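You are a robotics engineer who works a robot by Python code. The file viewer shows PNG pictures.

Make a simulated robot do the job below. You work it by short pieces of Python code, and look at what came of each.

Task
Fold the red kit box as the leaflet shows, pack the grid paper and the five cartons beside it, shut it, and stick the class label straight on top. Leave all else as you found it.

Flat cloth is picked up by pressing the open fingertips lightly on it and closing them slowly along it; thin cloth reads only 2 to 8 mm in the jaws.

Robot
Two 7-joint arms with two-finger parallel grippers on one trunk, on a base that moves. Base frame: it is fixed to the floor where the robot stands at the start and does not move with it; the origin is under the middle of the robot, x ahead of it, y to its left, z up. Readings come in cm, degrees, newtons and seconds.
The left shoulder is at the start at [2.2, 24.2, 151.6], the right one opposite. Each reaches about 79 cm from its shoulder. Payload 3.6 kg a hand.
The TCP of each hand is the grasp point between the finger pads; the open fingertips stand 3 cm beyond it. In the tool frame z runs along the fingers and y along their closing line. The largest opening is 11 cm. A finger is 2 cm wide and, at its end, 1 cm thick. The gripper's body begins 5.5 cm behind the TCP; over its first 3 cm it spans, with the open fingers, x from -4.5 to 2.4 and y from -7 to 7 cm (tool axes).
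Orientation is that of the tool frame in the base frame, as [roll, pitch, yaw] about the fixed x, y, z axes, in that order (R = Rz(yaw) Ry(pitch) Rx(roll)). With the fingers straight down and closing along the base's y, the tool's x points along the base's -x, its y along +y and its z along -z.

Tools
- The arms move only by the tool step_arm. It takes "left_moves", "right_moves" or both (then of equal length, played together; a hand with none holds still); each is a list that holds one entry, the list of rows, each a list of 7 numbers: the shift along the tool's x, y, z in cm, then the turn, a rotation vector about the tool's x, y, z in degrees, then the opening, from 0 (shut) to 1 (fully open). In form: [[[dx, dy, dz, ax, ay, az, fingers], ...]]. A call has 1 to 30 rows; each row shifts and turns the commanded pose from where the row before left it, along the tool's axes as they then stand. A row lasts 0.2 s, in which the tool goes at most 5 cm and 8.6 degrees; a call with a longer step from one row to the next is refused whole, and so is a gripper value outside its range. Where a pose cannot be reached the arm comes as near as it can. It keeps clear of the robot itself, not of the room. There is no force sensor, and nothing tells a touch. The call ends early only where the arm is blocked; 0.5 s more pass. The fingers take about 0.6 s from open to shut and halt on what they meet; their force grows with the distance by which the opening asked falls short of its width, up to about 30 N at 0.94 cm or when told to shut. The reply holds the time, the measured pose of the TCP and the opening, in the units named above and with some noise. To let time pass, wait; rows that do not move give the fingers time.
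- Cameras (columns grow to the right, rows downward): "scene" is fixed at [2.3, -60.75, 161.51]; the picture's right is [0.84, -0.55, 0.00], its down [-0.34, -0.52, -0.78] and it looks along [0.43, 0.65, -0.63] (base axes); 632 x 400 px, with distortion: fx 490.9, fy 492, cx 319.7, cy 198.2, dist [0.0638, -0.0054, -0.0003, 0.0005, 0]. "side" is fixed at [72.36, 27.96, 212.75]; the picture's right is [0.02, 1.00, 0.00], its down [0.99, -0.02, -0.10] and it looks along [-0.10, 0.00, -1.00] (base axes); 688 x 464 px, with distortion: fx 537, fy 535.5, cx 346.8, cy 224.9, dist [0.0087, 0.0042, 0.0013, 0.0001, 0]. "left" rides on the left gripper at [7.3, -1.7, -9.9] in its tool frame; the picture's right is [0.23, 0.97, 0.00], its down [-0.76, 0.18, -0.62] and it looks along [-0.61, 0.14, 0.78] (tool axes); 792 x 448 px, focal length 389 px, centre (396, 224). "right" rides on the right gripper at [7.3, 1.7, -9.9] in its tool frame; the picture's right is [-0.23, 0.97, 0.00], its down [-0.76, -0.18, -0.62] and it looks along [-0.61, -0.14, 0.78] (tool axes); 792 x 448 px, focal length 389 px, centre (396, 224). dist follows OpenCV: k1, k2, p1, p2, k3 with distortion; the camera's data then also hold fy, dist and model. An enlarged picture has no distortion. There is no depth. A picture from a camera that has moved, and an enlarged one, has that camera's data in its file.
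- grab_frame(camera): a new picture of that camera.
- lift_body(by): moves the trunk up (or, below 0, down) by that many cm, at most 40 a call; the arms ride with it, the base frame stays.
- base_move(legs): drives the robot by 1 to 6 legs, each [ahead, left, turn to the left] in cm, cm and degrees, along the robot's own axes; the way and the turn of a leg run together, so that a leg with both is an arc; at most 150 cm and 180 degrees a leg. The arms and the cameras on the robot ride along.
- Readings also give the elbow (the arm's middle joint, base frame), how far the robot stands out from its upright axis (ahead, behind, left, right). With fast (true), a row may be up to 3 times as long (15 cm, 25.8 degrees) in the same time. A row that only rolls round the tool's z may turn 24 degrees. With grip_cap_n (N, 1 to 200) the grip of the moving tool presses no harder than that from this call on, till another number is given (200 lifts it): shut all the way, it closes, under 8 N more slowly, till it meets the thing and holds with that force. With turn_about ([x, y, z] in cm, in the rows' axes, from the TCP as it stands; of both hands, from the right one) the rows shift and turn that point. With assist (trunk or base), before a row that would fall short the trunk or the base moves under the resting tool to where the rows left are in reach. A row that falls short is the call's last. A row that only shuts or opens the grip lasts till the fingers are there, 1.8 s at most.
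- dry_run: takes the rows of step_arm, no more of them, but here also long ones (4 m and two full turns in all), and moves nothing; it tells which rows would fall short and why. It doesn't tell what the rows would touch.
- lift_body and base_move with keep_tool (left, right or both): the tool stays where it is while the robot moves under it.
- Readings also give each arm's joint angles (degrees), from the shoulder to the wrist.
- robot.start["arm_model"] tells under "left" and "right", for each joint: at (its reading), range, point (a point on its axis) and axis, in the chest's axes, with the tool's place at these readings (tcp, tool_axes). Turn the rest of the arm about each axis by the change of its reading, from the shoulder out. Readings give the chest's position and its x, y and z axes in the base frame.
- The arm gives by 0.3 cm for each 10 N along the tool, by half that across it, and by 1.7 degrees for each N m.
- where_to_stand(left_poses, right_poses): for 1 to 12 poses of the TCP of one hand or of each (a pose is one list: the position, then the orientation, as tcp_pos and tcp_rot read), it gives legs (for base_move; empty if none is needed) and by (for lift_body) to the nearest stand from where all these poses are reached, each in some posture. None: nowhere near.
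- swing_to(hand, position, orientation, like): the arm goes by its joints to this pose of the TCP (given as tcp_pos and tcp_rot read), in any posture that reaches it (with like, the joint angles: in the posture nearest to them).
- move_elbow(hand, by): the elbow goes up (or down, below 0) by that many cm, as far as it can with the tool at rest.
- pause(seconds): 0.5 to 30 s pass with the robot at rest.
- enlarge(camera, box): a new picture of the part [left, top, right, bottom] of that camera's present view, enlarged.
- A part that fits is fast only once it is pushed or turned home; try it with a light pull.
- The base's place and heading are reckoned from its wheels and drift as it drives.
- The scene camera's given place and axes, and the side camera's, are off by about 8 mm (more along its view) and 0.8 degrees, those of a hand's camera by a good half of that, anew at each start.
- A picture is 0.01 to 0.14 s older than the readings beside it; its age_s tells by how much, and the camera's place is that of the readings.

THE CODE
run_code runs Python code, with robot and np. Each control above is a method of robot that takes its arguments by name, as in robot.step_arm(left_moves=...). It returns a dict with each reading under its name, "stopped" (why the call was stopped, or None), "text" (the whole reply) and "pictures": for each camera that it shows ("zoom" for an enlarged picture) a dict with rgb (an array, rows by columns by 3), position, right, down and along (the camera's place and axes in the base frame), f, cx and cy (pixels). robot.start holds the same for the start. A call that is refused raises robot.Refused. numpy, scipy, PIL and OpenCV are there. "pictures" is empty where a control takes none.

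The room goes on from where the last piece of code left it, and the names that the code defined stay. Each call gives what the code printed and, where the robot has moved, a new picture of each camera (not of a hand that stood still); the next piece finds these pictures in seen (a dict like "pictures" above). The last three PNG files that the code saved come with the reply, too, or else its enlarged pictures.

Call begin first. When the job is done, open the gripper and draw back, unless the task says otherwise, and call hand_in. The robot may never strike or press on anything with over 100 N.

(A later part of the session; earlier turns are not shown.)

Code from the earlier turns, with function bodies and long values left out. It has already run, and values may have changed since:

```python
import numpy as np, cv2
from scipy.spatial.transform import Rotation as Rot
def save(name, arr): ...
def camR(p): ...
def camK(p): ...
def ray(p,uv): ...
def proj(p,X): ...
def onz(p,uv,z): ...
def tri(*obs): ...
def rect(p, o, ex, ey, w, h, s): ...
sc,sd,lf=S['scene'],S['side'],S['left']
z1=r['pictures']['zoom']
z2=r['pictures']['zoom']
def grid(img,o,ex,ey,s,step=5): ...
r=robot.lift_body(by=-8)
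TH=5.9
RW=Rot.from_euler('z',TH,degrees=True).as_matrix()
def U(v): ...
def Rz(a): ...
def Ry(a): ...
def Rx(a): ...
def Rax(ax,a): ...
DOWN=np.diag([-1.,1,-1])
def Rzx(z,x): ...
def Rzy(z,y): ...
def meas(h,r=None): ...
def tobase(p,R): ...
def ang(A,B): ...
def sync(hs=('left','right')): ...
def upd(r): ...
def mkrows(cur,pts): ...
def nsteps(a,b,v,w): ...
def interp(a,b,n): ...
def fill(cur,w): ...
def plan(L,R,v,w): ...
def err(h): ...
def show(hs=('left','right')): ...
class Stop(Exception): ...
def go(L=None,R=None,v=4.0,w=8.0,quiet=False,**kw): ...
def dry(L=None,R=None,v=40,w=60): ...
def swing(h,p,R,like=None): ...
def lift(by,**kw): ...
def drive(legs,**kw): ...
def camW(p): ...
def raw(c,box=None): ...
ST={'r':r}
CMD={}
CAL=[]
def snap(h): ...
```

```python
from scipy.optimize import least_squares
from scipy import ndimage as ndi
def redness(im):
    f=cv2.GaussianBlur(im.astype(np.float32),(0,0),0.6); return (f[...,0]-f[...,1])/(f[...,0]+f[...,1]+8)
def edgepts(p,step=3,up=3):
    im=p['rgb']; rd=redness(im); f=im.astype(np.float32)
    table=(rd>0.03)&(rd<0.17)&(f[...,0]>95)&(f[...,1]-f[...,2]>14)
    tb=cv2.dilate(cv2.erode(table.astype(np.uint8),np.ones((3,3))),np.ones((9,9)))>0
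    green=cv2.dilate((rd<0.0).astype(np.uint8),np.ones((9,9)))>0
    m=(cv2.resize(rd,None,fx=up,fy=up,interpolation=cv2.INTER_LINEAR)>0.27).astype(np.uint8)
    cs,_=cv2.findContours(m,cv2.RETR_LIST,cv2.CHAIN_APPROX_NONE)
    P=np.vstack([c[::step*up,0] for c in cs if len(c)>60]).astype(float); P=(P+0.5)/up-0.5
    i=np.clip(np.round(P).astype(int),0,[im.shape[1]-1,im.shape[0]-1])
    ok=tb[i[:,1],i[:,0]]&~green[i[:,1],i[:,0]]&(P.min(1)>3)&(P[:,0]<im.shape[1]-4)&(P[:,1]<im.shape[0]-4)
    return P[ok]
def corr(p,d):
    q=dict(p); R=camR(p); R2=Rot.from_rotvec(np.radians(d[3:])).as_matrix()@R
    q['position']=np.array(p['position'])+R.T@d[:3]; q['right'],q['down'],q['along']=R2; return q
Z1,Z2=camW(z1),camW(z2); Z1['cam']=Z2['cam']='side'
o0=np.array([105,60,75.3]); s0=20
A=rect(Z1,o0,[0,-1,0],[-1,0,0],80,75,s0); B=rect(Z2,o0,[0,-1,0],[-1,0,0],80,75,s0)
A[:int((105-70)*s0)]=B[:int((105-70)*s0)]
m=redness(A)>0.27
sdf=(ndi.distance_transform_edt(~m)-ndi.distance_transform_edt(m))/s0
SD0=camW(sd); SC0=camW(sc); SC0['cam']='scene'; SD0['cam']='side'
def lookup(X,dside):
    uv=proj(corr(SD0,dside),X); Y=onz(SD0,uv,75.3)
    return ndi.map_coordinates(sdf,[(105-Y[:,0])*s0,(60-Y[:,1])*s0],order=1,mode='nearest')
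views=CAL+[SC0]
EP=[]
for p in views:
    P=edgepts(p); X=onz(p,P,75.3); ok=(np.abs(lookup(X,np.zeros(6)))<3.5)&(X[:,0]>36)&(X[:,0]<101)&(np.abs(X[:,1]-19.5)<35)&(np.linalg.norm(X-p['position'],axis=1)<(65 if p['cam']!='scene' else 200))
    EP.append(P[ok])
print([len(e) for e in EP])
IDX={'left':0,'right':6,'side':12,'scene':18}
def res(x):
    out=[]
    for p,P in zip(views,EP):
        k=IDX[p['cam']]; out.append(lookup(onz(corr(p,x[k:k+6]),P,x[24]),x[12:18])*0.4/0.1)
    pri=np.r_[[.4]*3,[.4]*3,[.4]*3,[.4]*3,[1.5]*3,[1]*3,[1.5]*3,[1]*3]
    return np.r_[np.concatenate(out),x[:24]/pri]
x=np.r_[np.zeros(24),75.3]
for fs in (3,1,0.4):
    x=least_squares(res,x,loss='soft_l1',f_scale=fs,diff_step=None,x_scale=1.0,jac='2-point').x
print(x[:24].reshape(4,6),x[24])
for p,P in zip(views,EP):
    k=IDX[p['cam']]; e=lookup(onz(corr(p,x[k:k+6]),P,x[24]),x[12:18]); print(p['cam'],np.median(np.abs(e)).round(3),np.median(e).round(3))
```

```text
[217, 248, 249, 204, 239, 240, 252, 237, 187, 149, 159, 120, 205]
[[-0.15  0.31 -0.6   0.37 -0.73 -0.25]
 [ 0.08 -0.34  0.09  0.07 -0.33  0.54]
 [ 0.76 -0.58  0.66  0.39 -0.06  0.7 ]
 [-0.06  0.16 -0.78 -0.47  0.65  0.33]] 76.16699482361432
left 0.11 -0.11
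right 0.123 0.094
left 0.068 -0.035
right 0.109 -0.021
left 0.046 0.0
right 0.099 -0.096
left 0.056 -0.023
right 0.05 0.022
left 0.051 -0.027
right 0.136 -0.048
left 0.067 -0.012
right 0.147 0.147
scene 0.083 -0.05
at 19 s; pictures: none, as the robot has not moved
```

```python
DC={c:x[k:k+6].copy() for c,k in IDX.items()}; ZT=76.0
def cam(c,box=None):
    p=corr(raw(c,box),DC[c]); return p
def camat(c,X,half):
    p=cam(c); uv=proj(p,X)[0]; H,W=p['rgb'].shape[:2]; hw=half; hh=half*H/W
    u=min(max(uv[0],hw),W-hw); v=min(max(uv[1],hh),H-hh)
    return cam(c,[u-hw,v-hh,u+hw,v+hh])
def corr(p,d):
    # d is given in the axes of the camera itself
    q=dict(p); R=camR(p); R2=Rot.from_rotvec(np.radians(d[3:])).as_matrix()@R
    q['position']=np.array(p['position'])+R.T@d[:3]; q['right'],q['down'],q['along']=R2; return q
print(Z1['right'],SD0['right'],Z1['along'],SD0['along'])
def top(p,u1,v1,w,h,s,z,step=5):
    o=[u1,v1,z]; return grid(rect(p,o,[0,-1,0],[-1,0,0],w,h,s),o,[0,-1,0],[-1,0,0],s,step)
Z1c,Z2c=corr(Z1,DC['side']),corr(Z2,DC['side'])
save('top2.png',top(Z1c,80,55,70,45,20,76.17))
save('top3.png',top(Z2c,105,50,60,35,20,76.17))
# leaflet
pz=cam('scene',[250,12,372,148]); SDc=corr(SD0,DC['side']); SCc=corr(SC0,DC['scene'])
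cs=[tri((SCc,a),(SDc,b)) for a,b in [((284,18),(680,368)),((366,53),(473,373)),((329,144),(440,293)),((255,97),(606,273))]]
print(cs)
```

```text
[0.12 0.99 0.  ] [0.12 0.99 0.  ] [-0.1   0.01 -1.  ] [-0.1   0.01 -1.  ]
[(array([ 98.86,  87.01, 102.  ]), [1.838862206405044, 1.8388622064050568]), (array([ 96.62,  44.02, 103.45]), [0.16997603759613908, 0.16997603759611254]), (array([81.91, 43.81, 77.09]), [0.43645235457720233, 0.43645235457720505]), (array([81.1 , 85.87, 77.37]), [0.03388888186535305, 0.03388888186534287])]
at 19 s; pictures: top2.png, top3.png
```

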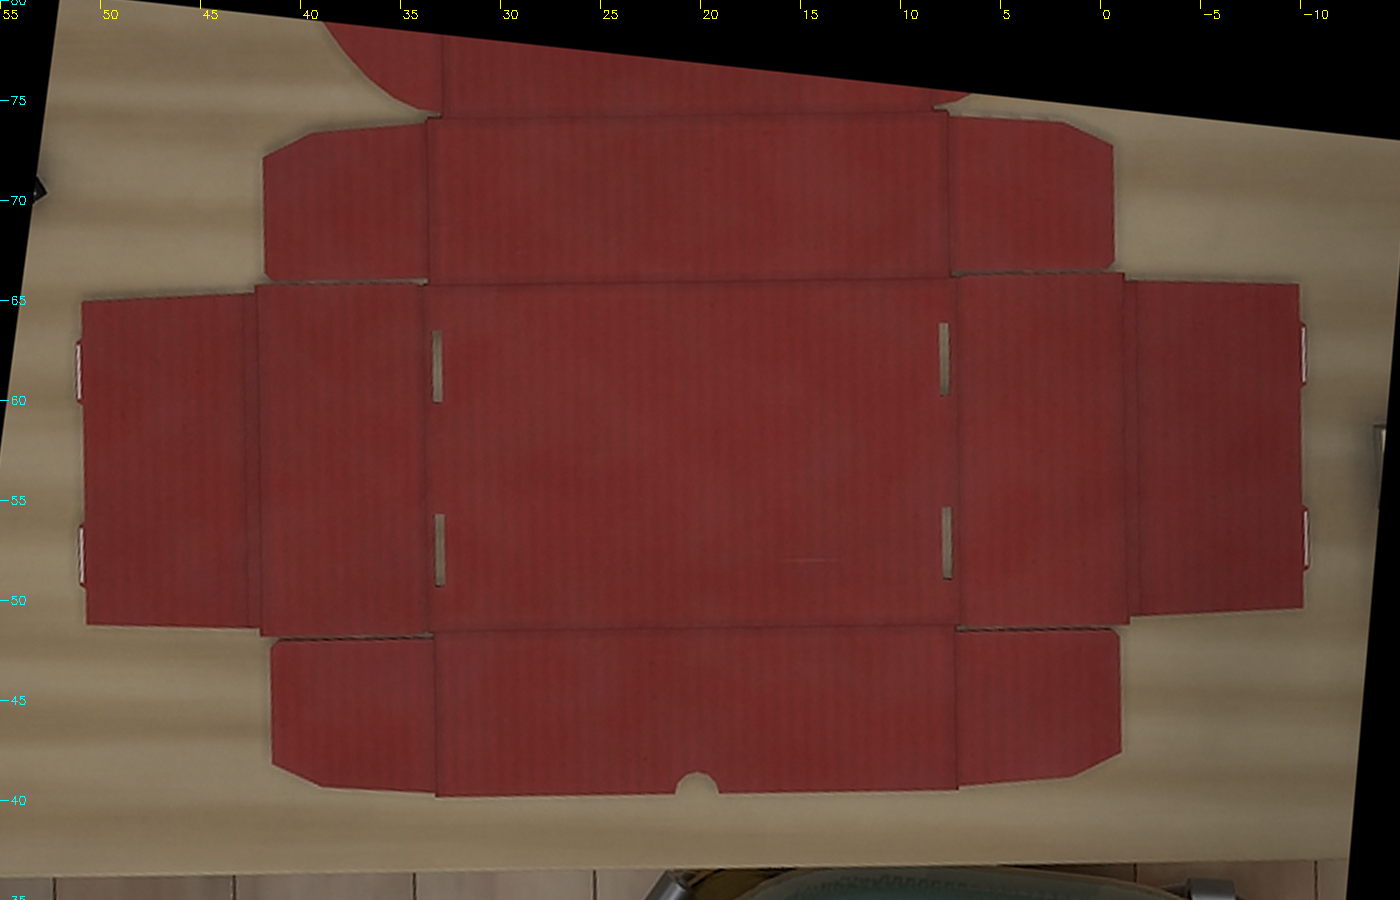

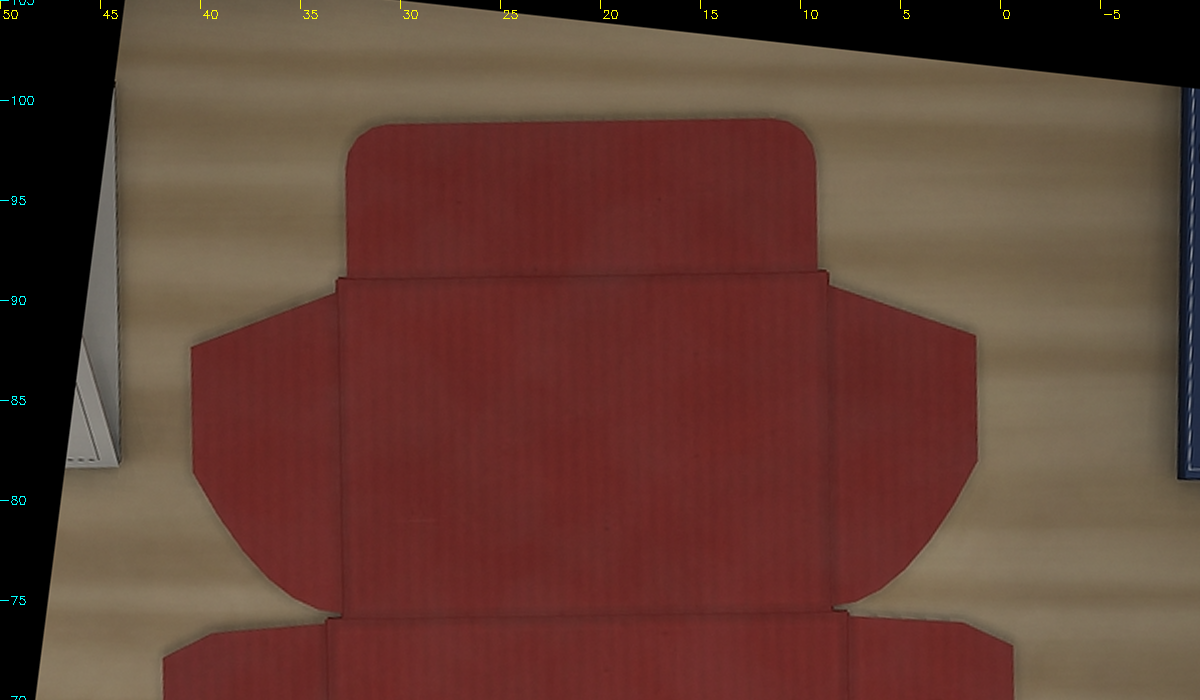

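```python
BL=np.array([81.1,85.9,77.3]); BR=np.array([81.8,43.8,77.2]); TR=np.array([96.6,44.0,103.4])
ex=U(BR-BL); ey=U(BR-TR); TL=BL+(TR-BR)
acc=None
for box in ([268,15,373,82],[262,45,367,112],[250,80,355,147]):
    pz=cam('scene',box); im=rect(pz,TL-ex-ey,ex,ey,44,33,32)
    mk=rect(dict(pz,rgb=np.full_like(pz['rgb'],255)),TL-ex-ey,ex,ey,44,33,32)>250
    acc=im if acc is None else np.where(mk,im,acc)
save('leaf.png',np.clip(acc*1.5,0,255))
```

```text
at 19 s; pictures: leaf.png
```

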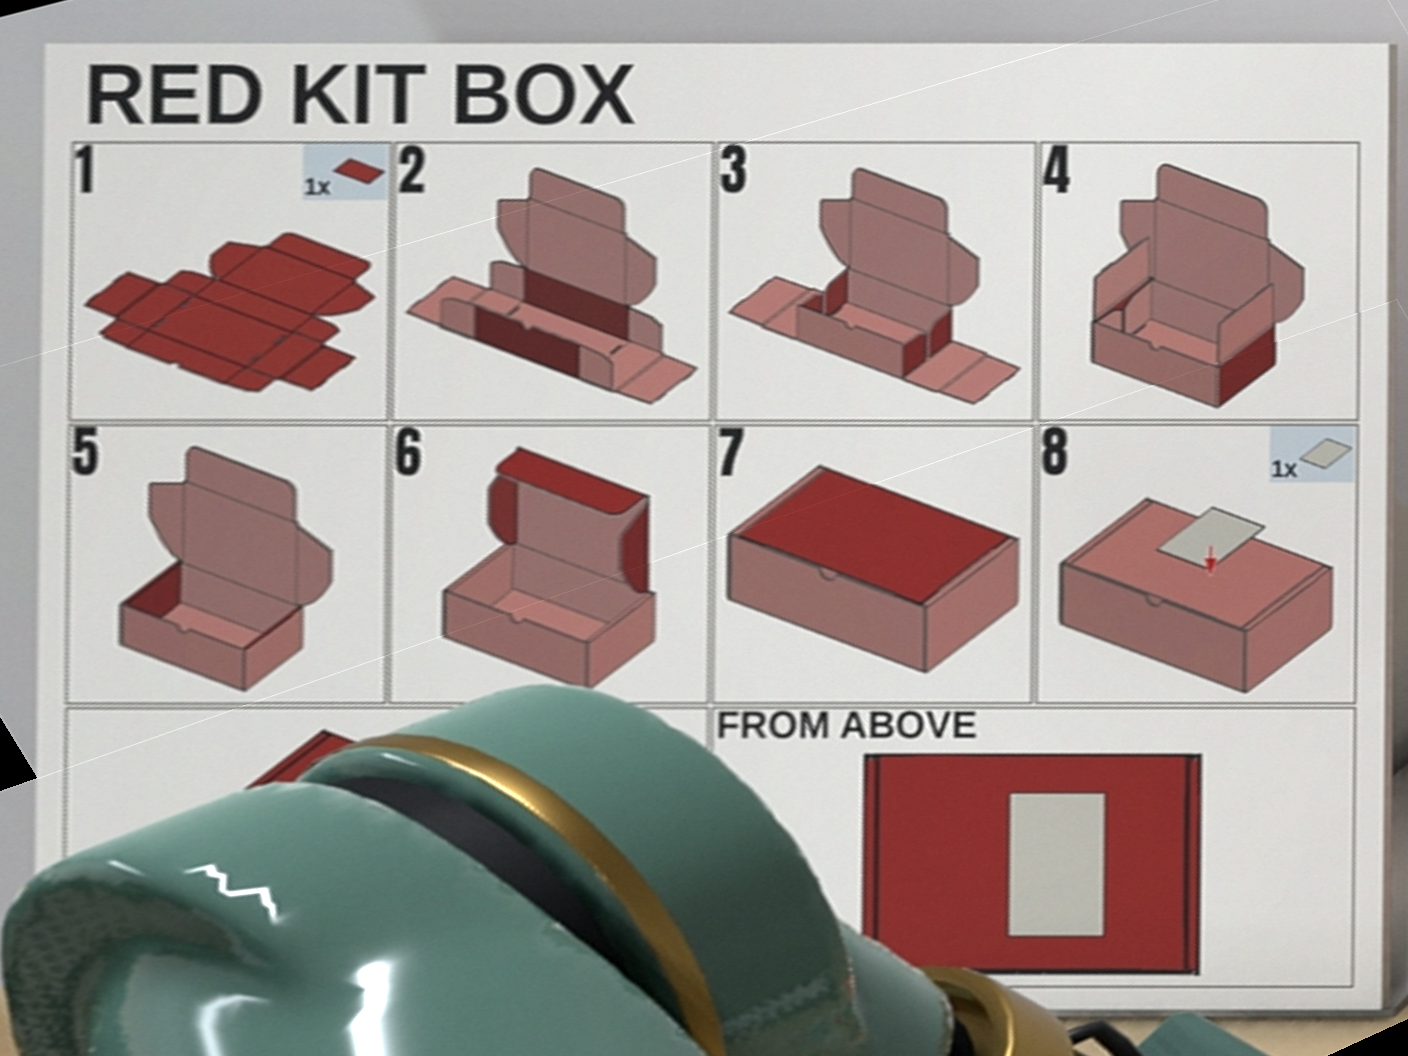

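```python
open('lib3.py','w').write('''
AM=robot.start['arm_model']
def chest(r=None):
    r=r or ST['r']; A=np.array(r['chest axes'],float).T; u,s,v=np.linalg.svd(A)
    return RW.T@np.array(r['chest position'],float), RW.T@(u@v)
_AX={h:np.array([U(a) for a in AM[h]['axis']]) for h in AM}; _PT={h:np.array(AM[h]['point'],float) for h in AM}
_LIM={h:np.array(AM[h]['range'],float) for h in AM}
def _rod(a,t):
    K=np.array([[0,-a[2],a[1]],[a[2],0,-a[0]],[-a[1],a[0],0]]); return np.eye(3)+np.sin(t)*K+(1-np.cos(t))*K@K
def fk(h,q,ch=None):
    cp,cR=ch or chest(); R=cR.copy(); t=cp.copy(); P=[]; A=[]
    d=np.radians(np.array(q,float)-AM[h]['at'])
    for i in range(7):
        P.append(R@_PT[h][i]+t); A.append(R@_AX[h][i]); Q=_rod(_AX[h][i],d[i])
        t=t+R@(_PT[h][i]-Q@_PT[h][i]); R=R@Q
    T=np.array(AM[h]['tool_axes'],float).T; u,s,v=np.linalg.svd(T)
    return R@np.array(AM[h]['tcp'])+t, R@(u@v), np.array(P), np.array(A)
def ik(h,p,R,q0,ch=None,it=80):
    ch=ch or chest(); q=np.array(q0,float); lo,hi=_LIM[h].T; p=np.array(p,float)
    for k in range(it):
        x,Q,P,A=fk(h,q,ch); e=np.r_[p-x,20*Rot.from_matrix(R@Q.T).as_rotvec()]
        if np.linalg.norm(e)<0.03: break
        J=np.vstack([np.cross(A,x-P).T,20*A.T]); n=np.linalg.norm(e)
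        if n>10: e=e*10/n
        dq=J.T@np.linalg.solve(J@J.T+2*np.eye(6),e); qn=q+np.degrees(dq); bad=(qn<lo+2)|(qn>hi-2)
        if bad.any():
            J[:,bad]=0; dq=J.T@np.linalg.solve(J@J.T+2*np.eye(6),e)
        q=np.clip(q+np.degrees(dq),lo+2,hi-2)
    x,Q,P,A=fk(h,q,ch); return q,np.linalg.norm(p-x)+ang(R,Q)*0.3,P
def iks(h,p,R,ch=None,n=14,seed=0,pr=True):
    rng=np.random.default_rng(seed); lo,hi=_LIM[h].T; out=[]
    for k in range(n):
        q0=np.array(ST['r'][h+'_joint angles']) if k==0 else np.r_[rng.uniform([0,10,-90,40],[70,90,20,110]),rng.uniform(lo[4:],hi[4:])*0.8]
        q,e,P=ik(h,p,R,q0,ch)
        if e<0.2: out.append((float(np.min(np.minimum(q-lo,hi-q))),q,P))
    out.sort(key=lambda a:-a[0])
    if pr:
        for m,q,P in out[:5]: print('  margin %.0f'%m,np.round(q).astype(int),'elbow',P[3],'wrist',P[5])
        if not out: print('  none')
    return out
def qnow(h): return np.array(ST['r'][h+'_joint angles'],float)
def chat(u,v,z,yaw=0): return np.array([u,v,z],float),Rz(yaw)
''')
exec(open('lib3.py').read())
for h in ('left','right'):
    p,R,P,A=fk(h,qnow(h)); print(p-meas(h)[0],ang(R,meas(h)[1]),P[3],RW.T@np.array(ST['r'][h+'_elbow']))
go(L=[([44,40,112],DOWN)],R=[([44,0,112],DOWN)])
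lift(-18)
print(ST['r']['text'])
```

```text
[-0.05  0.1   0.08] 0.12254877437758692 [ 17.02  52.97 117.51] [ 17.16  52.87 117.31]
[0.02 0.08 0.02] 0.16807842774744636 [ 16.73 -13.67 117.02] [ 16.82 -13.46 116.96]
L p [ 44.21  40.07 111.78] tip [ 44.21  40.07 108.78] z [ 0.  0. -1.] err [ 0.21  0.07 -0.22] 0.1 gap 11.0 q [  41   29  -41   98  102 -140   96]
R p [ 44.02  -0.15 111.88] tip [ 44.02  -0.14 108.88] z [ 0.  0. -1.] err [ 0.02 -0.15 -0.12] 0.2 gap 11.01 q [  40   28  -41   99  103 -142  100]
lift None [1.33, 19.62, 125.63] [-36.9, 39.4]
L p [44.07 40.04 94.06] tip [44.07 40.04 91.06] z [ 0.  0. -1.] err [0. 0. 0.] 0.0 gap 11.0 q [  66   44  -74  106  104 -110   94]
R p [44.05  0.1  94.18] tip [44.06  0.1  91.18] z [ 0. -0. -1.] err [0. 0. 0.] 0.0 gap 11.01 q [  67   43  -76  106  104 -110   96]
clock: 23.2
left_tcp_pos: [39.72, 44.36, 94.06]
left_tcp_rot: [180.0, 0.0, -174.2]
left_finger_gap: 11.0
left_joint angles: [65.8, 43.8, -74.4, 105.7, 103.9, -109.9, 94.0]
left_elbow: [20.33, 65.5, 114.09]
right_tcp_pos: [43.81, 4.63, 94.18]
right_tcp_rot: [180.0, 0.1, -174.3]
right_finger_gap: 11.01
right_joint angles: [66.7, 43.1, -75.8, 106.3, 103.9, -109.5, 96.5]
right_elbow: [29.89, -20.85, 113.79]
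trunk travel left (down, up): [-36.9, 39.4]
robot x, y, heading: [-1.69, 19.35, 6.1]
stands out: [49.7, 27.9, 50.8, 50.4]
chest position: [1.33, 19.62, 125.63]
chest axes: [[0.9898, 0.1079, -0.0932], [-0.1084, 0.9941, 0.0001], [0.0927, 0.01, 0.9956]]
at 23 s; pictures: scene, right, left, side
```

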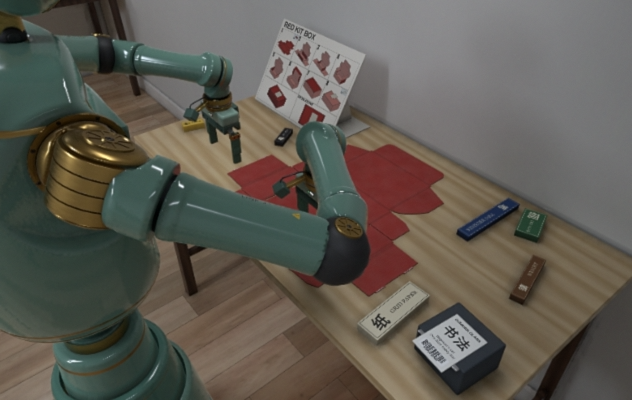

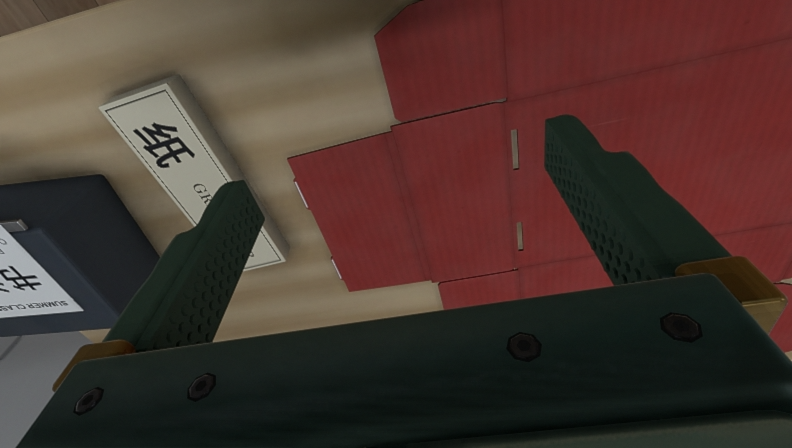

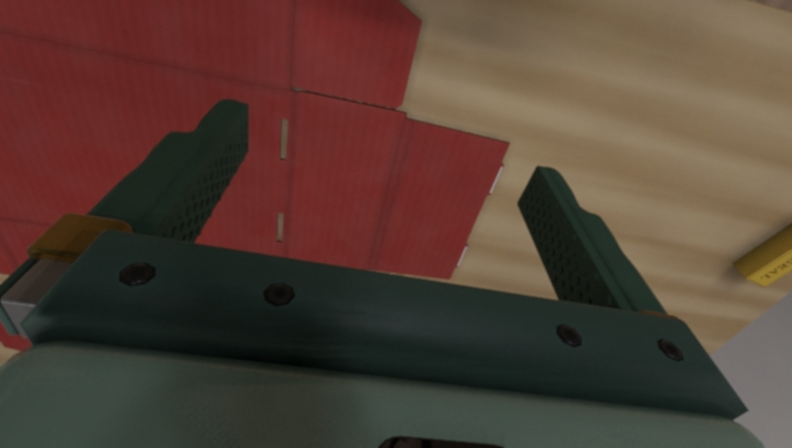

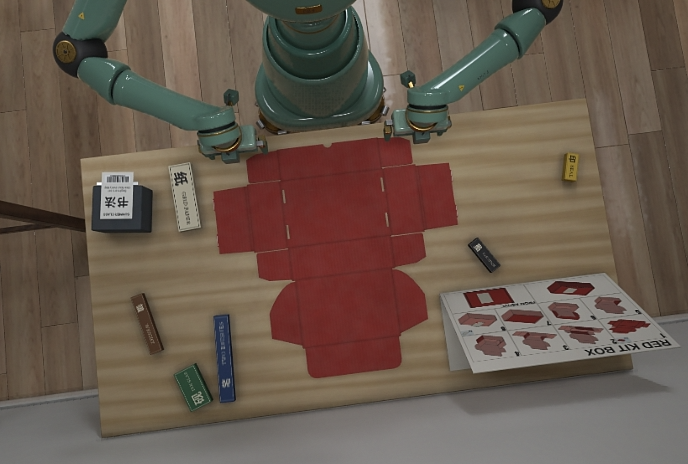

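```python
RL=Rzx([0.3,-1,0],[0,0,1]); RR=Rzx([0.3,1,0],[-1,0.3,0])
dry(L=[([52,30,108],RL)],R=[([52,9,108],Rz(60)@DOWN),([52,9,108],RR)])
go(L=[([48,34,108],None),([52,30,108],RL,0.3)],R=[([48,5,108],None),([52,9,108],RR,0)])
def toolview(h,c,plane,s=28):
    p,R=meas(h); pz=camat(c,p-R[:,2]*9,95)
    a=R[:,0] if plane=='x' else R[:,1]
    im=rect(pz,p-R[:,2]*26-a*12,R[:,2],a,31,24,s).copy()
    for k in range(-26,5):
        cv2.line(im,(int((k+26)*s),0),(int((k+26)*s),8),(255,255,0),1)
        if k%2==0: cv2.putText(im,str(k),(int((k+26)*s)-6,20),0,0.4,(255,255,0),1)
    for k in range(-12,12):
        cv2.line(im,(0,int((k+12)*s)),(8,int((k+12)*s)),(255,255,0),1); cv2.putText(im,str(k),(10,int((k+12)*s)+4),0,0.4,(255,255,0),1)
    return im
save('a.png',toolview('left','side','y')*1.3); save('b.png',toolview('right','side','x')*1.3)
```

```text
every row is in reach
L p [ 52.14  30.02 107.78] tip [ 53.01  27.15 107.78] z [ 0.29 -0.96 -0.  ] err [ 0.14  0.02 -0.22] 0.2 gap 3.3 q [ 40  40 -40  94 144 -48 115]
R p [ 52.05   9.02 107.79] tip [ 52.9   11.89 107.78] z [ 0.28  0.96 -0.  ] err [ 0.05  0.02 -0.21] 0.4 gap 0.0 q [ 32  30 -24  95 130 -60  38]
at 28 s; pictures: scene, right, left, side, a.png, b.png
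```

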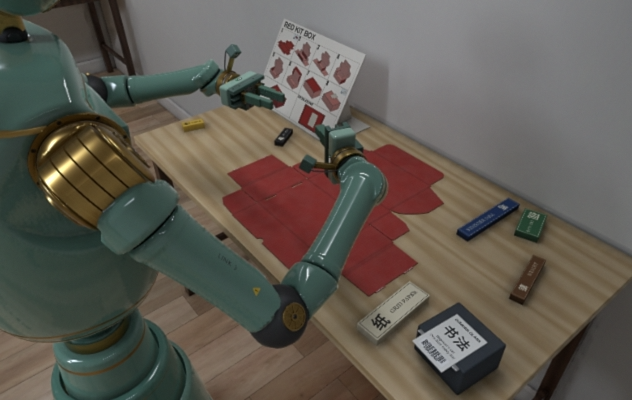

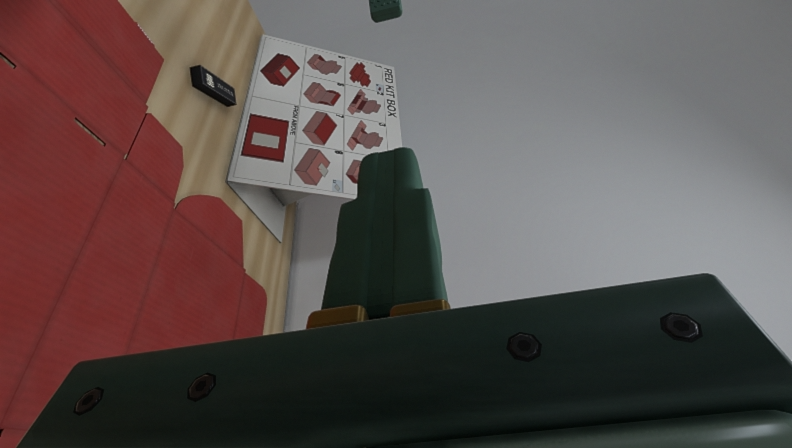

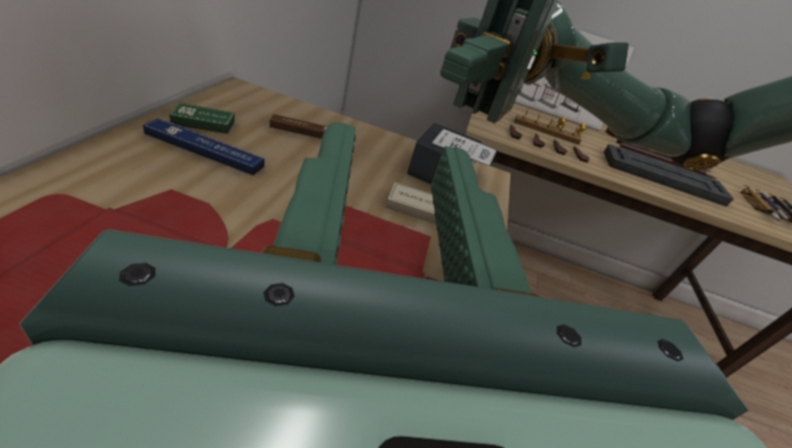

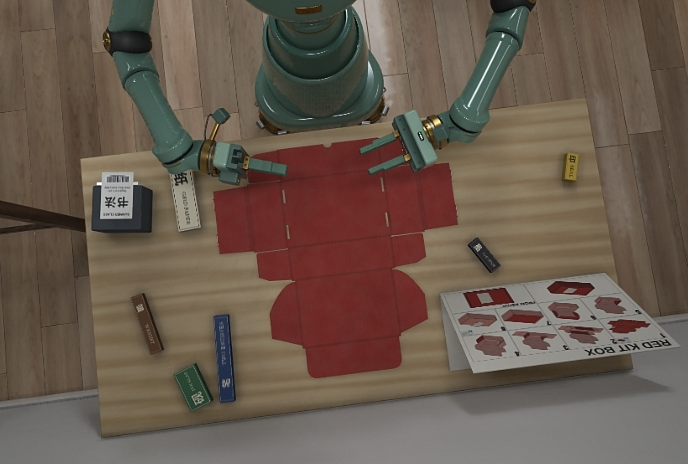

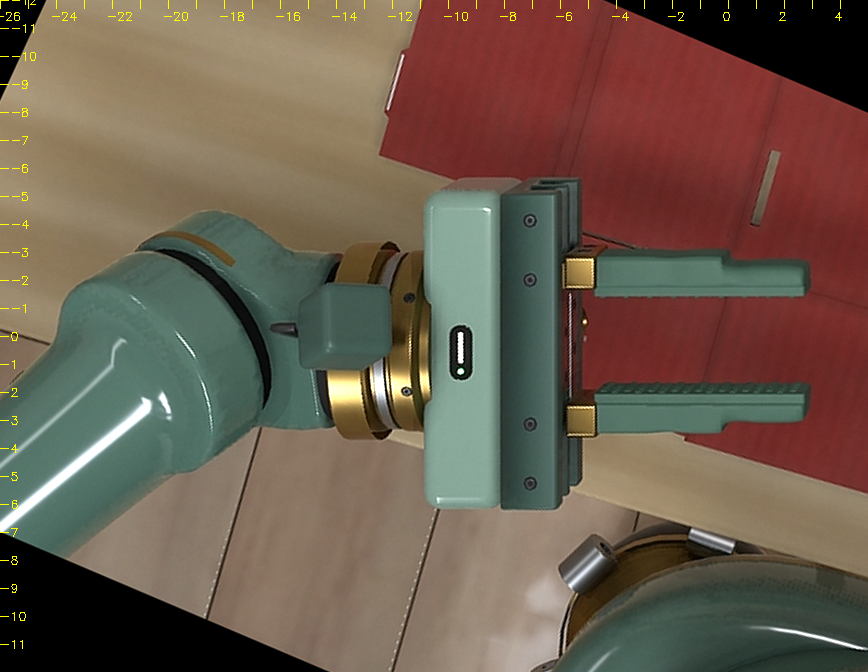

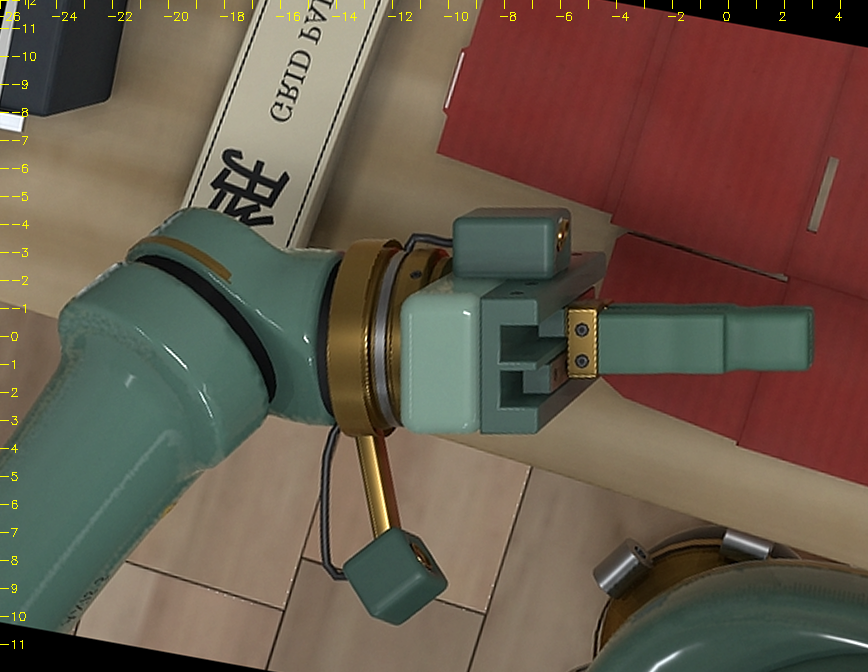

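```python
go(L=[([50,38,104],Rz(-30)@Ry(-10)@DOWN,0)],R=[([50,2,104],Rz(30)@Ry(-10)@DOWN,0)])
lift(-6)
RL=Rz(-30)@DOWN; RR=Rz(30)@DOWN
dry(L=[([52,38,79],RL)],R=[([52,2,79],RR)])
go(L=[([52,38,81],RL)],R=[([52,2,81],RR)])
for z in np.arange(80,78.55,-0.2):
    go(L=[([52,38,z],RL)],R=[([52,2,z],RR)],quiet=True)
    print(round(z,2),err('left')[0],err('right')[0])
    if min(err('left')[0][2],err('right')[0][2])>0.25: break
```

```text
L p [ 50.13  38.07 103.89] tip [ 50.58  37.81 100.93] z [ 0.15 -0.09 -0.99] err [ 0.13  0.07 -0.11] 0.2 gap 0.0 q [  67   37  -56  102  110 -125   68]
R p [ 50.06   1.97 103.87] tip [ 50.5    2.22 100.91] z [ 0.15  0.08 -0.99] err [ 0.06 -0.03 -0.13] 0.4 gap 0.0 q [  73   39  -65  103  109 -117   67]
lift None [3.06, 19.74, 119.67] [-30.9, 45.4]
L p [50.05 38.04 97.93] tip [50.49 37.78 94.97] z [ 0.15 -0.09 -0.99] err [0. 0. 0.] 0.0 gap 0.0 q [  84   44  -76  107  110 -107   65]
R p [49.92  1.97 97.9 ] tip [50.34  2.23 94.94] z [ 0.14  0.09 -0.99] err [0. 0. 0.] 0.0 gap 0.0 q [  86   43  -80  107  110 -104   65]
every row is in reach
L p [52.2  38.28 80.92] tip [52.21 38.27 77.92] z [ 0. -0. -1.] err [ 0.2   0.28 -0.08] 0.2 gap 0.0 q [ 69  32 -80  81  96 -96  48]
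R p [52.2   2.23 80.98] tip [52.23  2.23 77.98] z [ 0.01  0.   -1.  ] err [ 0.2   0.23 -0.02] 0.7 gap 0.0 q [ 71  31 -84  82  96 -94  50]
80.0 [0.07 0.03 0.06] [ 0.25  0.22 -0.23]
79.8 [ 0.13  0.06 -0.07] [ 0.11  0.08 -0.07]
79.6 [ 0.05 -0.11  0.02] [ 0.02  0.01 -0.15]
79.4 [ 0.21  0.11 -0.04] [ 0.12  0.08 -0.09]
79.2 [0.07 0.09 0.09] [0.1  0.06 0.09]
79.0 [0.06 0.09 0.28] [0.1  0.06 0.28]
at 41 s; pictures: scene, right, left, side
```

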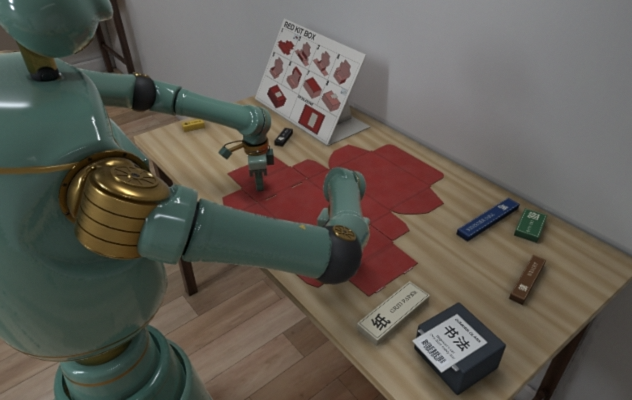

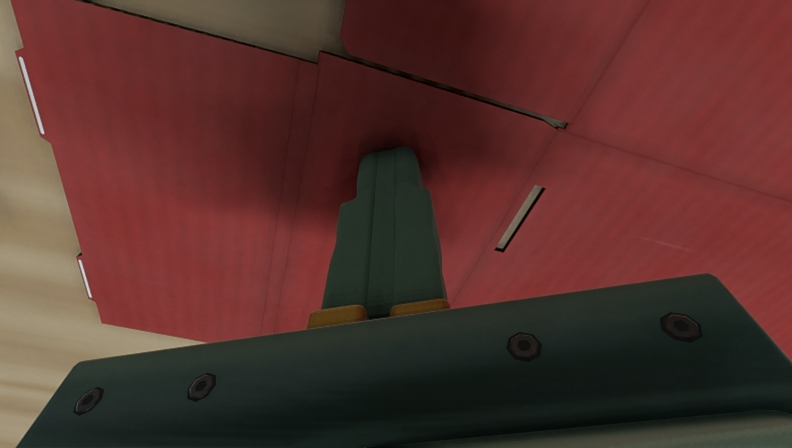

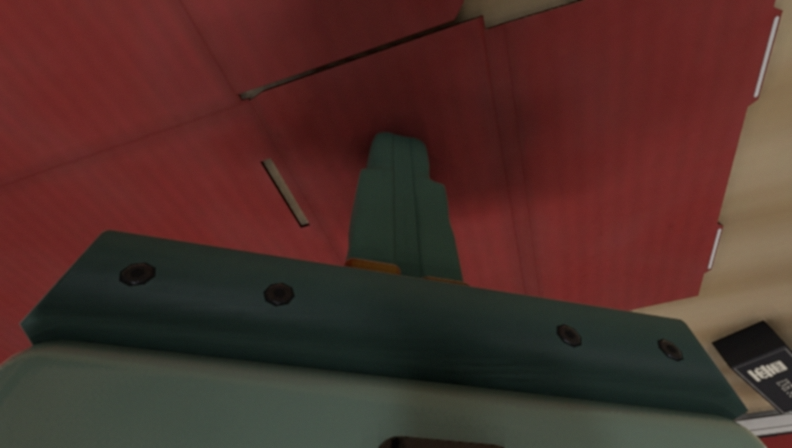

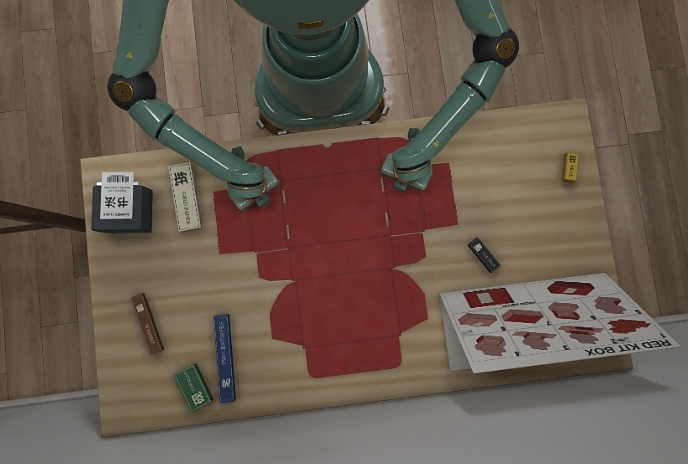

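```python
ZB=76.28
def tipto(t,R,y=0,x=0):
    # TCP so that the point (x,y,3) of the tool is at t
    return np.array(t,float)-R@np.array([x,y,3.0])
def touch(h,dz=0.15,thr=0.2,n=12,d=(0,0,-1)):
    d=U(d)
    for k in range(n):
        w=[(CMD[h][0]+d*dz,)]
        go(**{h[0].upper():w},quiet=True)
        e=-err(h)[0]@d
        if e>thr: break
    print(h,'touch at',meas(h)[0],'e %.2f'%e,'k',k); return e
go(L=[([52,38,82],)],R=[([52,2,82],)],quiet=True)
RL=Rz(-70)@Ry(-5)@DOWN
RR=Ry(-2.5)@Rz(90)@DOWN
print(RR)
g=7.0
go(L=[(tipto([56.5,28,77.5],RL),RL)],R=[(tipto([40.0,12,78],RR,y=g/2),RR,g/11)])
touch('left',0.2,0.25)
go(R=[(tipto([40.0,12,76.7],RR,y=g/2),)])
touch('right',0.12,0.12)
p,R=meas('right'); print(p+R@[0,g/2,3],p+R@[0,g/2+1,3],p+R@[0,-g/2,3])
z=camat('right',[40,12,76.2],100)
```

```text
[[-0.   -1.    0.04]
 [-1.    0.    0.  ]
 [-0.   -0.04 -1.  ]]
L p [56.44 28.12 80.38] tip [56.53 27.86 77.39] z [ 0.03 -0.09 -1.  ] err [ 0.03 -0.13 -0.11] 0.5 gap 0.0 q [ 69  14 -77  61  92 -92   2]
R p [43.47 11.97 80.89] tip [43.63 11.97 77.89] z [ 0.05  0.   -1.  ] err [ 0.11 -0.03 -0.26] 0.5 gap 7.02 q [ 69  24 -89  98  89 -99  17]
left touch at [56.48 28.23 79.4 ] e 0.31 k 6
R p [43.54 11.99 79.54] tip [43.69 11.98 76.54] z [ 0.05 -0.   -1.  ] err [ 0.18 -0.01 -0.31] 0.5 gap 7.02 q [ 67  24 -89  96  87 -97  15]
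right touch at [43.54 11.87 79.26] e 0.13 k 5
[40.19 11.86 76.1 ] [39.19 11.85 76.05] [47.18 11.87 76.43]
at 51 s; pictures: scene, right, left, side, 084_zoom.png
```

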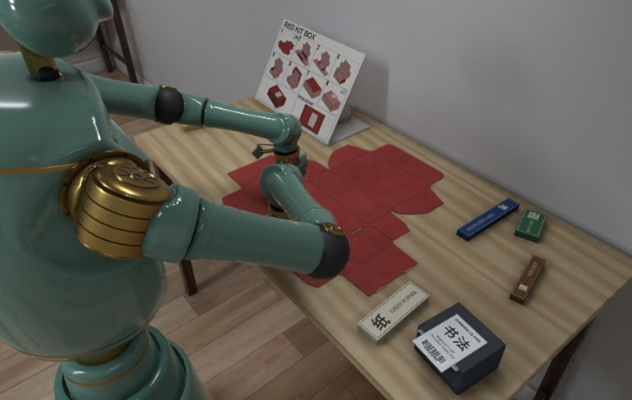

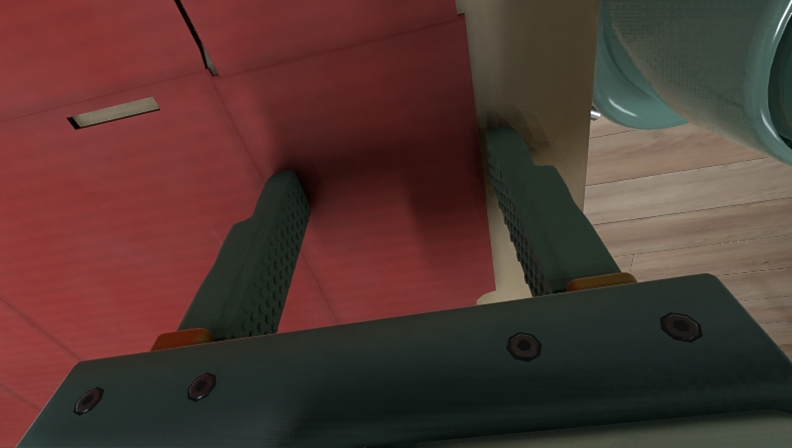

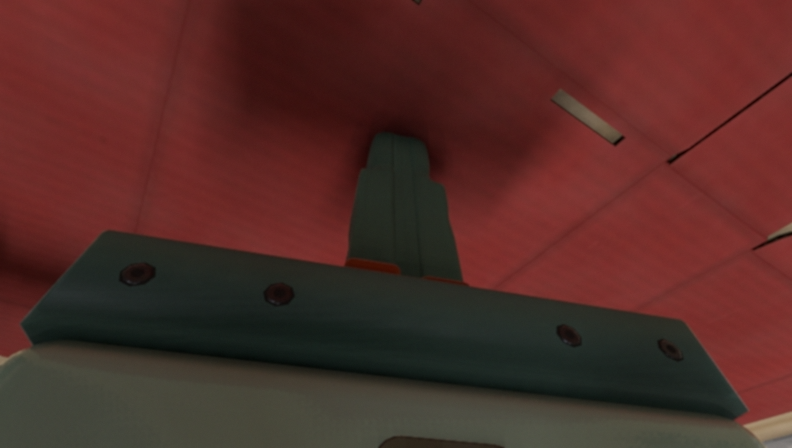

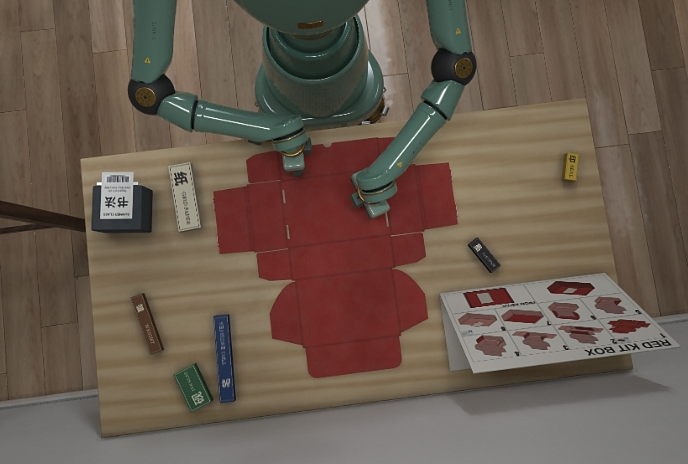

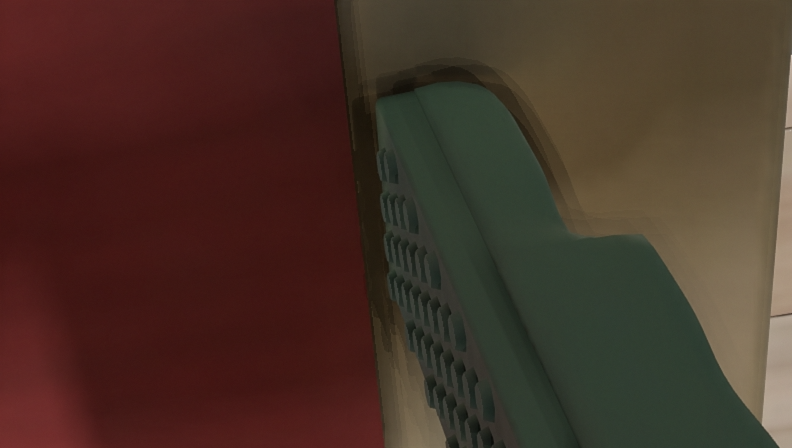

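```python
go(R=[(CMD['right'][0]+[0,0,0.08],None,5.6/11),None,None,None],grip_cap_n=5)
z=camat('right',[40,12,76.2],100)
p0=CMD['right'][0].copy()
go(R=[(p0+[0.1,0,1.0],),(p0+[0.3,0,2.2],)],v=0.3)
z=camat('right',[40,12,78.2],140)
```

```text
R p [43.21 11.94 79.28] tip [43.33 11.93 76.28] z [ 0.04 -0.   -1.  ] err [-0.16 -0.06  0.07] 0.5 gap 5.73 q [ 67  24 -90  96  87 -97  14]
R p [43.78 12.06 81.21] tip [43.93 12.06 78.21] z [ 0.05 -0.   -1.  ] err [ 0.12  0.06 -0.2 ] 0.5 gap 5.66 q [ 69  24 -89  98  90 -99  16]
at 55 s; pictures: scene, right, side, 088_zoom.png, 091_zoom.png
```

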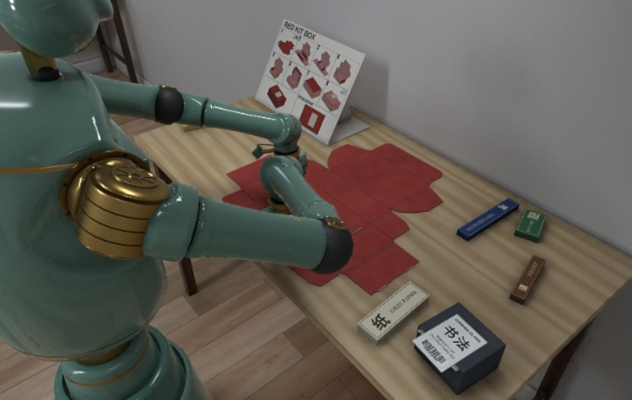

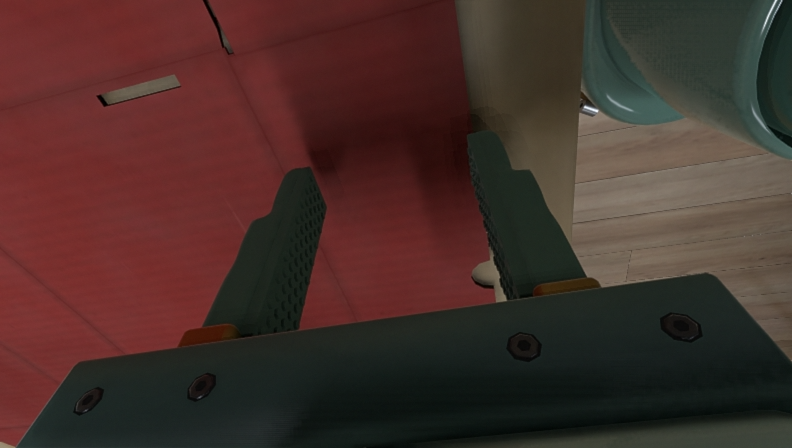

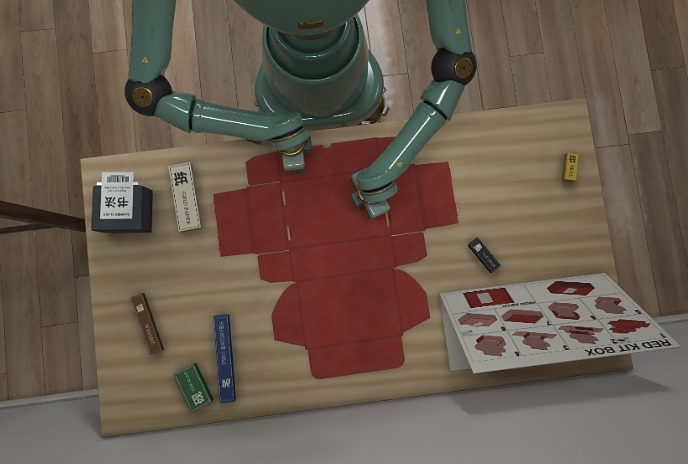

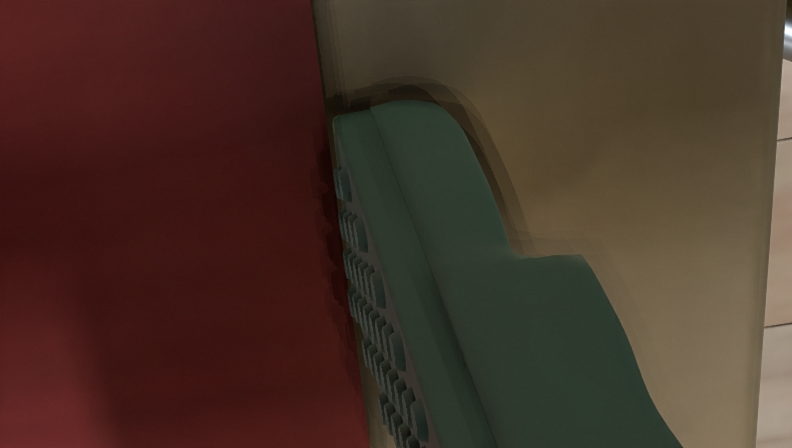

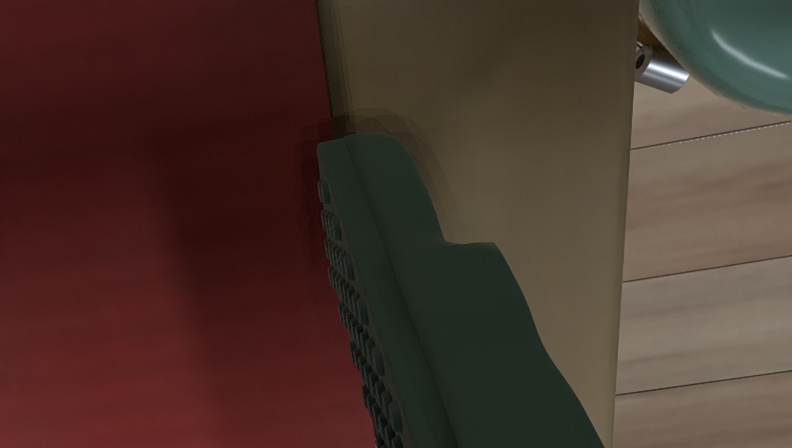

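```python
go(L=[(CMD['left'][0]+[0,0,4],)],R=[(CMD['right'][0]+[0,0,3],)],quiet=True)
open('lib4.py','w').write('''
def _m(P,s): return [(x,y*s) for x,y in P]
HX=8.7; HY=13.25; HF=8.2; HB=8.35; HS=8.4; BR_=0.68; HI=8.12; LL=16.95; LT=7.65
PAN={}
def _add(n,par,o,ax,poly): PAN[n]=dict(par=par,o=np.array([o[0],o[1],0.]),ax=np.array([ax[0],ax[1],0.]),poly=np.array([[x,y,0.] for x,y in poly]))
_add('base',None,(0,0),(1,0),[(-HX,-HY),(HX,-HY),(HX,HY),(-HX,HY)])
xf=-HX-HF; xb=HX+HB; xl=xb+LL; xt=xl+LT
_add('front','base',(-HX,0),(0,1),[(-HX,-13.05),(-HX,13.05),(xf,13.05),(xf,1.1),(xf+.8,.8),(xf+1.1,0),(xf+.8,-.8),(xf,-1.1),(xf,-13.05)])
_add('back','base',(HX,0),(0,-1),[(HX,-13.0),(HX,13.0),(xb,13.0),(xb,-13.0)])
_add('lid','back',(xb,0),(0,-1),[(xb,-12.25),(xb,12.25),(xl,12.25),(xl,-12.25)])
_add('tuck','lid',(xl,0),(0,-1),[(xl,-11.75),(xl,11.75),(xt-2,11.75),(xt-1,11.45),(xt-.3,10.75),(xt,9.75),(xt,-9.75),(xt-.3,-10.75),(xt-1,-11.45),(xt-2,-11.75)])
for n,s in (('L',1),('R',-1)):
    _add('fe'+n,'front',(0,13.05*s),(s,0),_m([(-HX-.25,13.05),(-HX-.25,20.85),(-HX-.65,21.25),(xf+1.75,21.25),(xf+.55,18.8),(xf+.2,13.05)],s))
    _add('be'+n,'back',(0,13.0*s),(s,0),_m([(HX+.25,13.0),(HX+.25,20.85),(HX+.65,21.25),(xb-1.85,21.25),(xb-.65,18.8),(xb-.3,13.0)],s))
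    y1=HY+HS; y2=y1+BR_; y3=y2+HI
    _add('s'+n,'base',(0,HY*s),(s,0),_m([(-8.78,HY),(8.78,HY),(8.78,y1),(-8.78,y1)],s))
    _add('b'+n,'s'+n,(0,y1*s),(s,0),_m([(-8.38,y1),(8.38,y1),(8.38,y2),(-8.38,y2)],s))
    _add('i'+n,'b'+n,(0,y2*s),(s,0),_m([(-8.38,y2),(8.38,y2),(8.08,y3),(6.15,y3),(6,y3+.3),(3.2,y3+.3),(3.05,y3),(-3.05,y3),(-3.2,y3+.3),(-6,y3+.3),(-6.15,y3),(-8.08,y3)],s))
    _add('d'+n,'lid',(0,12.25*s),(s,0),_m([(xb+.25,12.25),(xb+.5,13.5),(xb+1.1,14.8),(xb+2.0,15.9),(xb+3.5,17.3),(xb+5.3,18.55),(xb+7.3,19.62),(xl-3.3,19.62),(xl-.7,12.25)],s))
BOX=dict(u=57.3,v=20.35,yaw=0.8,z=76.2,pitch=0.,roll=0.)
for n in PAN:
    if n!='base': BOX[n]=0.
def frames(B=None):
    B=B or BOX; F={}
    for n,P in PAN.items():
        if P['par'] is None: F[n]=(Rz(B['yaw'])@Ry(B['pitch'])@Rx(B['roll']),np.array([B['u'],B['v'],B['z']]))
        else:
            R,t=F[P['par']]; Q=_rod(P['ax'],np.radians(B[n])); F[n]=(R@Q,t+R@(P['o']-Q@P['o']))
    return F
def pt(n,x,y,z=0,B=None):
    R,t=frames(B)[n]; return R@np.array([x,y,z],float)+t
def bw(x,y,z=0): return pt('base',x,y,z)
def polys(B=None):
    F=frames(B); return {n:PAN[n]['poly']@F[n][0].T+F[n][1] for n in PAN}
def _clip(p,X):
    d=(X-p['position'])@camR(p)[2]-1.5; out=[]
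    for i in range(len(X)):
        j=(i+1)%len(X)
        if d[i]>=0: out.append(X[i])
        if d[i]*d[j]<0: out.append(X[i]+(X[j]-X[i])*d[i]/(d[i]-d[j]))
    return np.array(out)
def overlay(p,B=None,gain=1.5,only=None):
    im=np.clip(p['rgb'].astype(float)*gain,0,255).astype(np.uint8).copy()
    for n,X in polys(B).items():
        if only and n not in only: continue
        X=_clip(p,X)
        if len(X)>2: cv2.polylines(im,[np.round(np.clip(proj(p,X),-3e4,3e4)*16).astype(np.int32)],True,(0,255,255) if n[0] in 'sbi' and n not in('base','back') and n[:2]!='be' else (255,255,0),1,cv2.LINE_AA,4)
    return im
def classes(p):
    rd=redness(p['rgb']); f=p['rgb'].astype(np.float32)
    red=(rd>0.27)&(f[...,1]-f[...,2]<0.13*f[...,0]+2)
    wood=(rd>0.03)&(rd<0.2)&(f[...,0]>55)&(f[...,1]-f[...,2]>6)
    grey=(np.abs(rd)<0.04)&(np.abs(f[...,2]-f[...,1])<0.12*f[...,1])&(f[...,0]>70)&(f[...,0]>=f[...,1]-2)
    return red,(wood|grey)&~red
def render(p,B,ss=2):
    H,W=p['rgb'].shape[:2]; m=np.zeros((H*ss,W*ss),np.uint8)
    for n,X in polys(B).items():
        X=_clip(p,X)
        if len(X)>2: cv2.fillPoly(m,[np.round(((np.clip(proj(p,X),-1e4,1e4)+.5)*ss-.5)*16).astype(np.int32)],255,cv2.LINE_8,4)
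    return cv2.resize(m,(W,H),interpolation=cv2.INTER_AREA).astype(np.float32)/255
def fit(ps,keys,steps=(4,2,1,.5,.25),B=None,pr=True):
    B=dict(B or BOX); C=[classes(p) for p in ps]
    def cost(B):
        c=0
        for p,(red,bg) in zip(ps,C):
            m=render(p,B); c+=((1-m)[red].sum()+m[bg].sum())*(np.linalg.norm(p['position']-bw(0,0,4))/p['f'])**2
        return c
    best=cost(B); sc={'u':.1,'v':.1,'z':.1,'yaw':.25}
    for s in steps:
        for it in range(12):
            imp=False
            for k in keys:
                ks=k if isinstance(k,tuple) else (k,)
                for sg in (1,-1):
                    ok=False
                    while True:
                        T=dict(B)
                        for kk in ks:
                            if kk[0]=='-': T[kk[1:]]-=sg*s*sc.get(kk[1:],1)
                            else: T[kk]+=sg*s*sc.get(kk,1)
                        c=cost(T)
                        if c<best-1e-3: best=c; B=T; imp=ok=True
                        else: break
                    if ok: break
            if not imp: break
    if pr: print('fit %.1f'%best,{k:round(float(v),2) for k,v in B.items() if abs(v)>1e-6})
    return B
''')
exec(open('lib4.py').read())
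B=fit([Z1c,Z2c],['u','v','yaw'],steps=(1,.5,.25))
save('a.png',cv2.resize(overlay(Z1c,B),None,fx=1.8,fy=1.8)); save('b.png',cv2.resize(overlay(Z2c,B),None,fx=1.6,fy=1.6))
BOX.update(fit([cam('side',[190,115,480,390])],['u','v','yaw'],B=B,steps=(1,.5,.25)))
```

```text
fit 15.1 {'u': 57.27, 'v': 20.43, 'yaw': 0.8, 'z': 76.2}
fit 74.6 {'u': 57.42, 'v': 20.43, 'yaw': 1.8, 'z': 76.2}
at 55 s; pictures: scene, right, left, side, a.png, b.png
```

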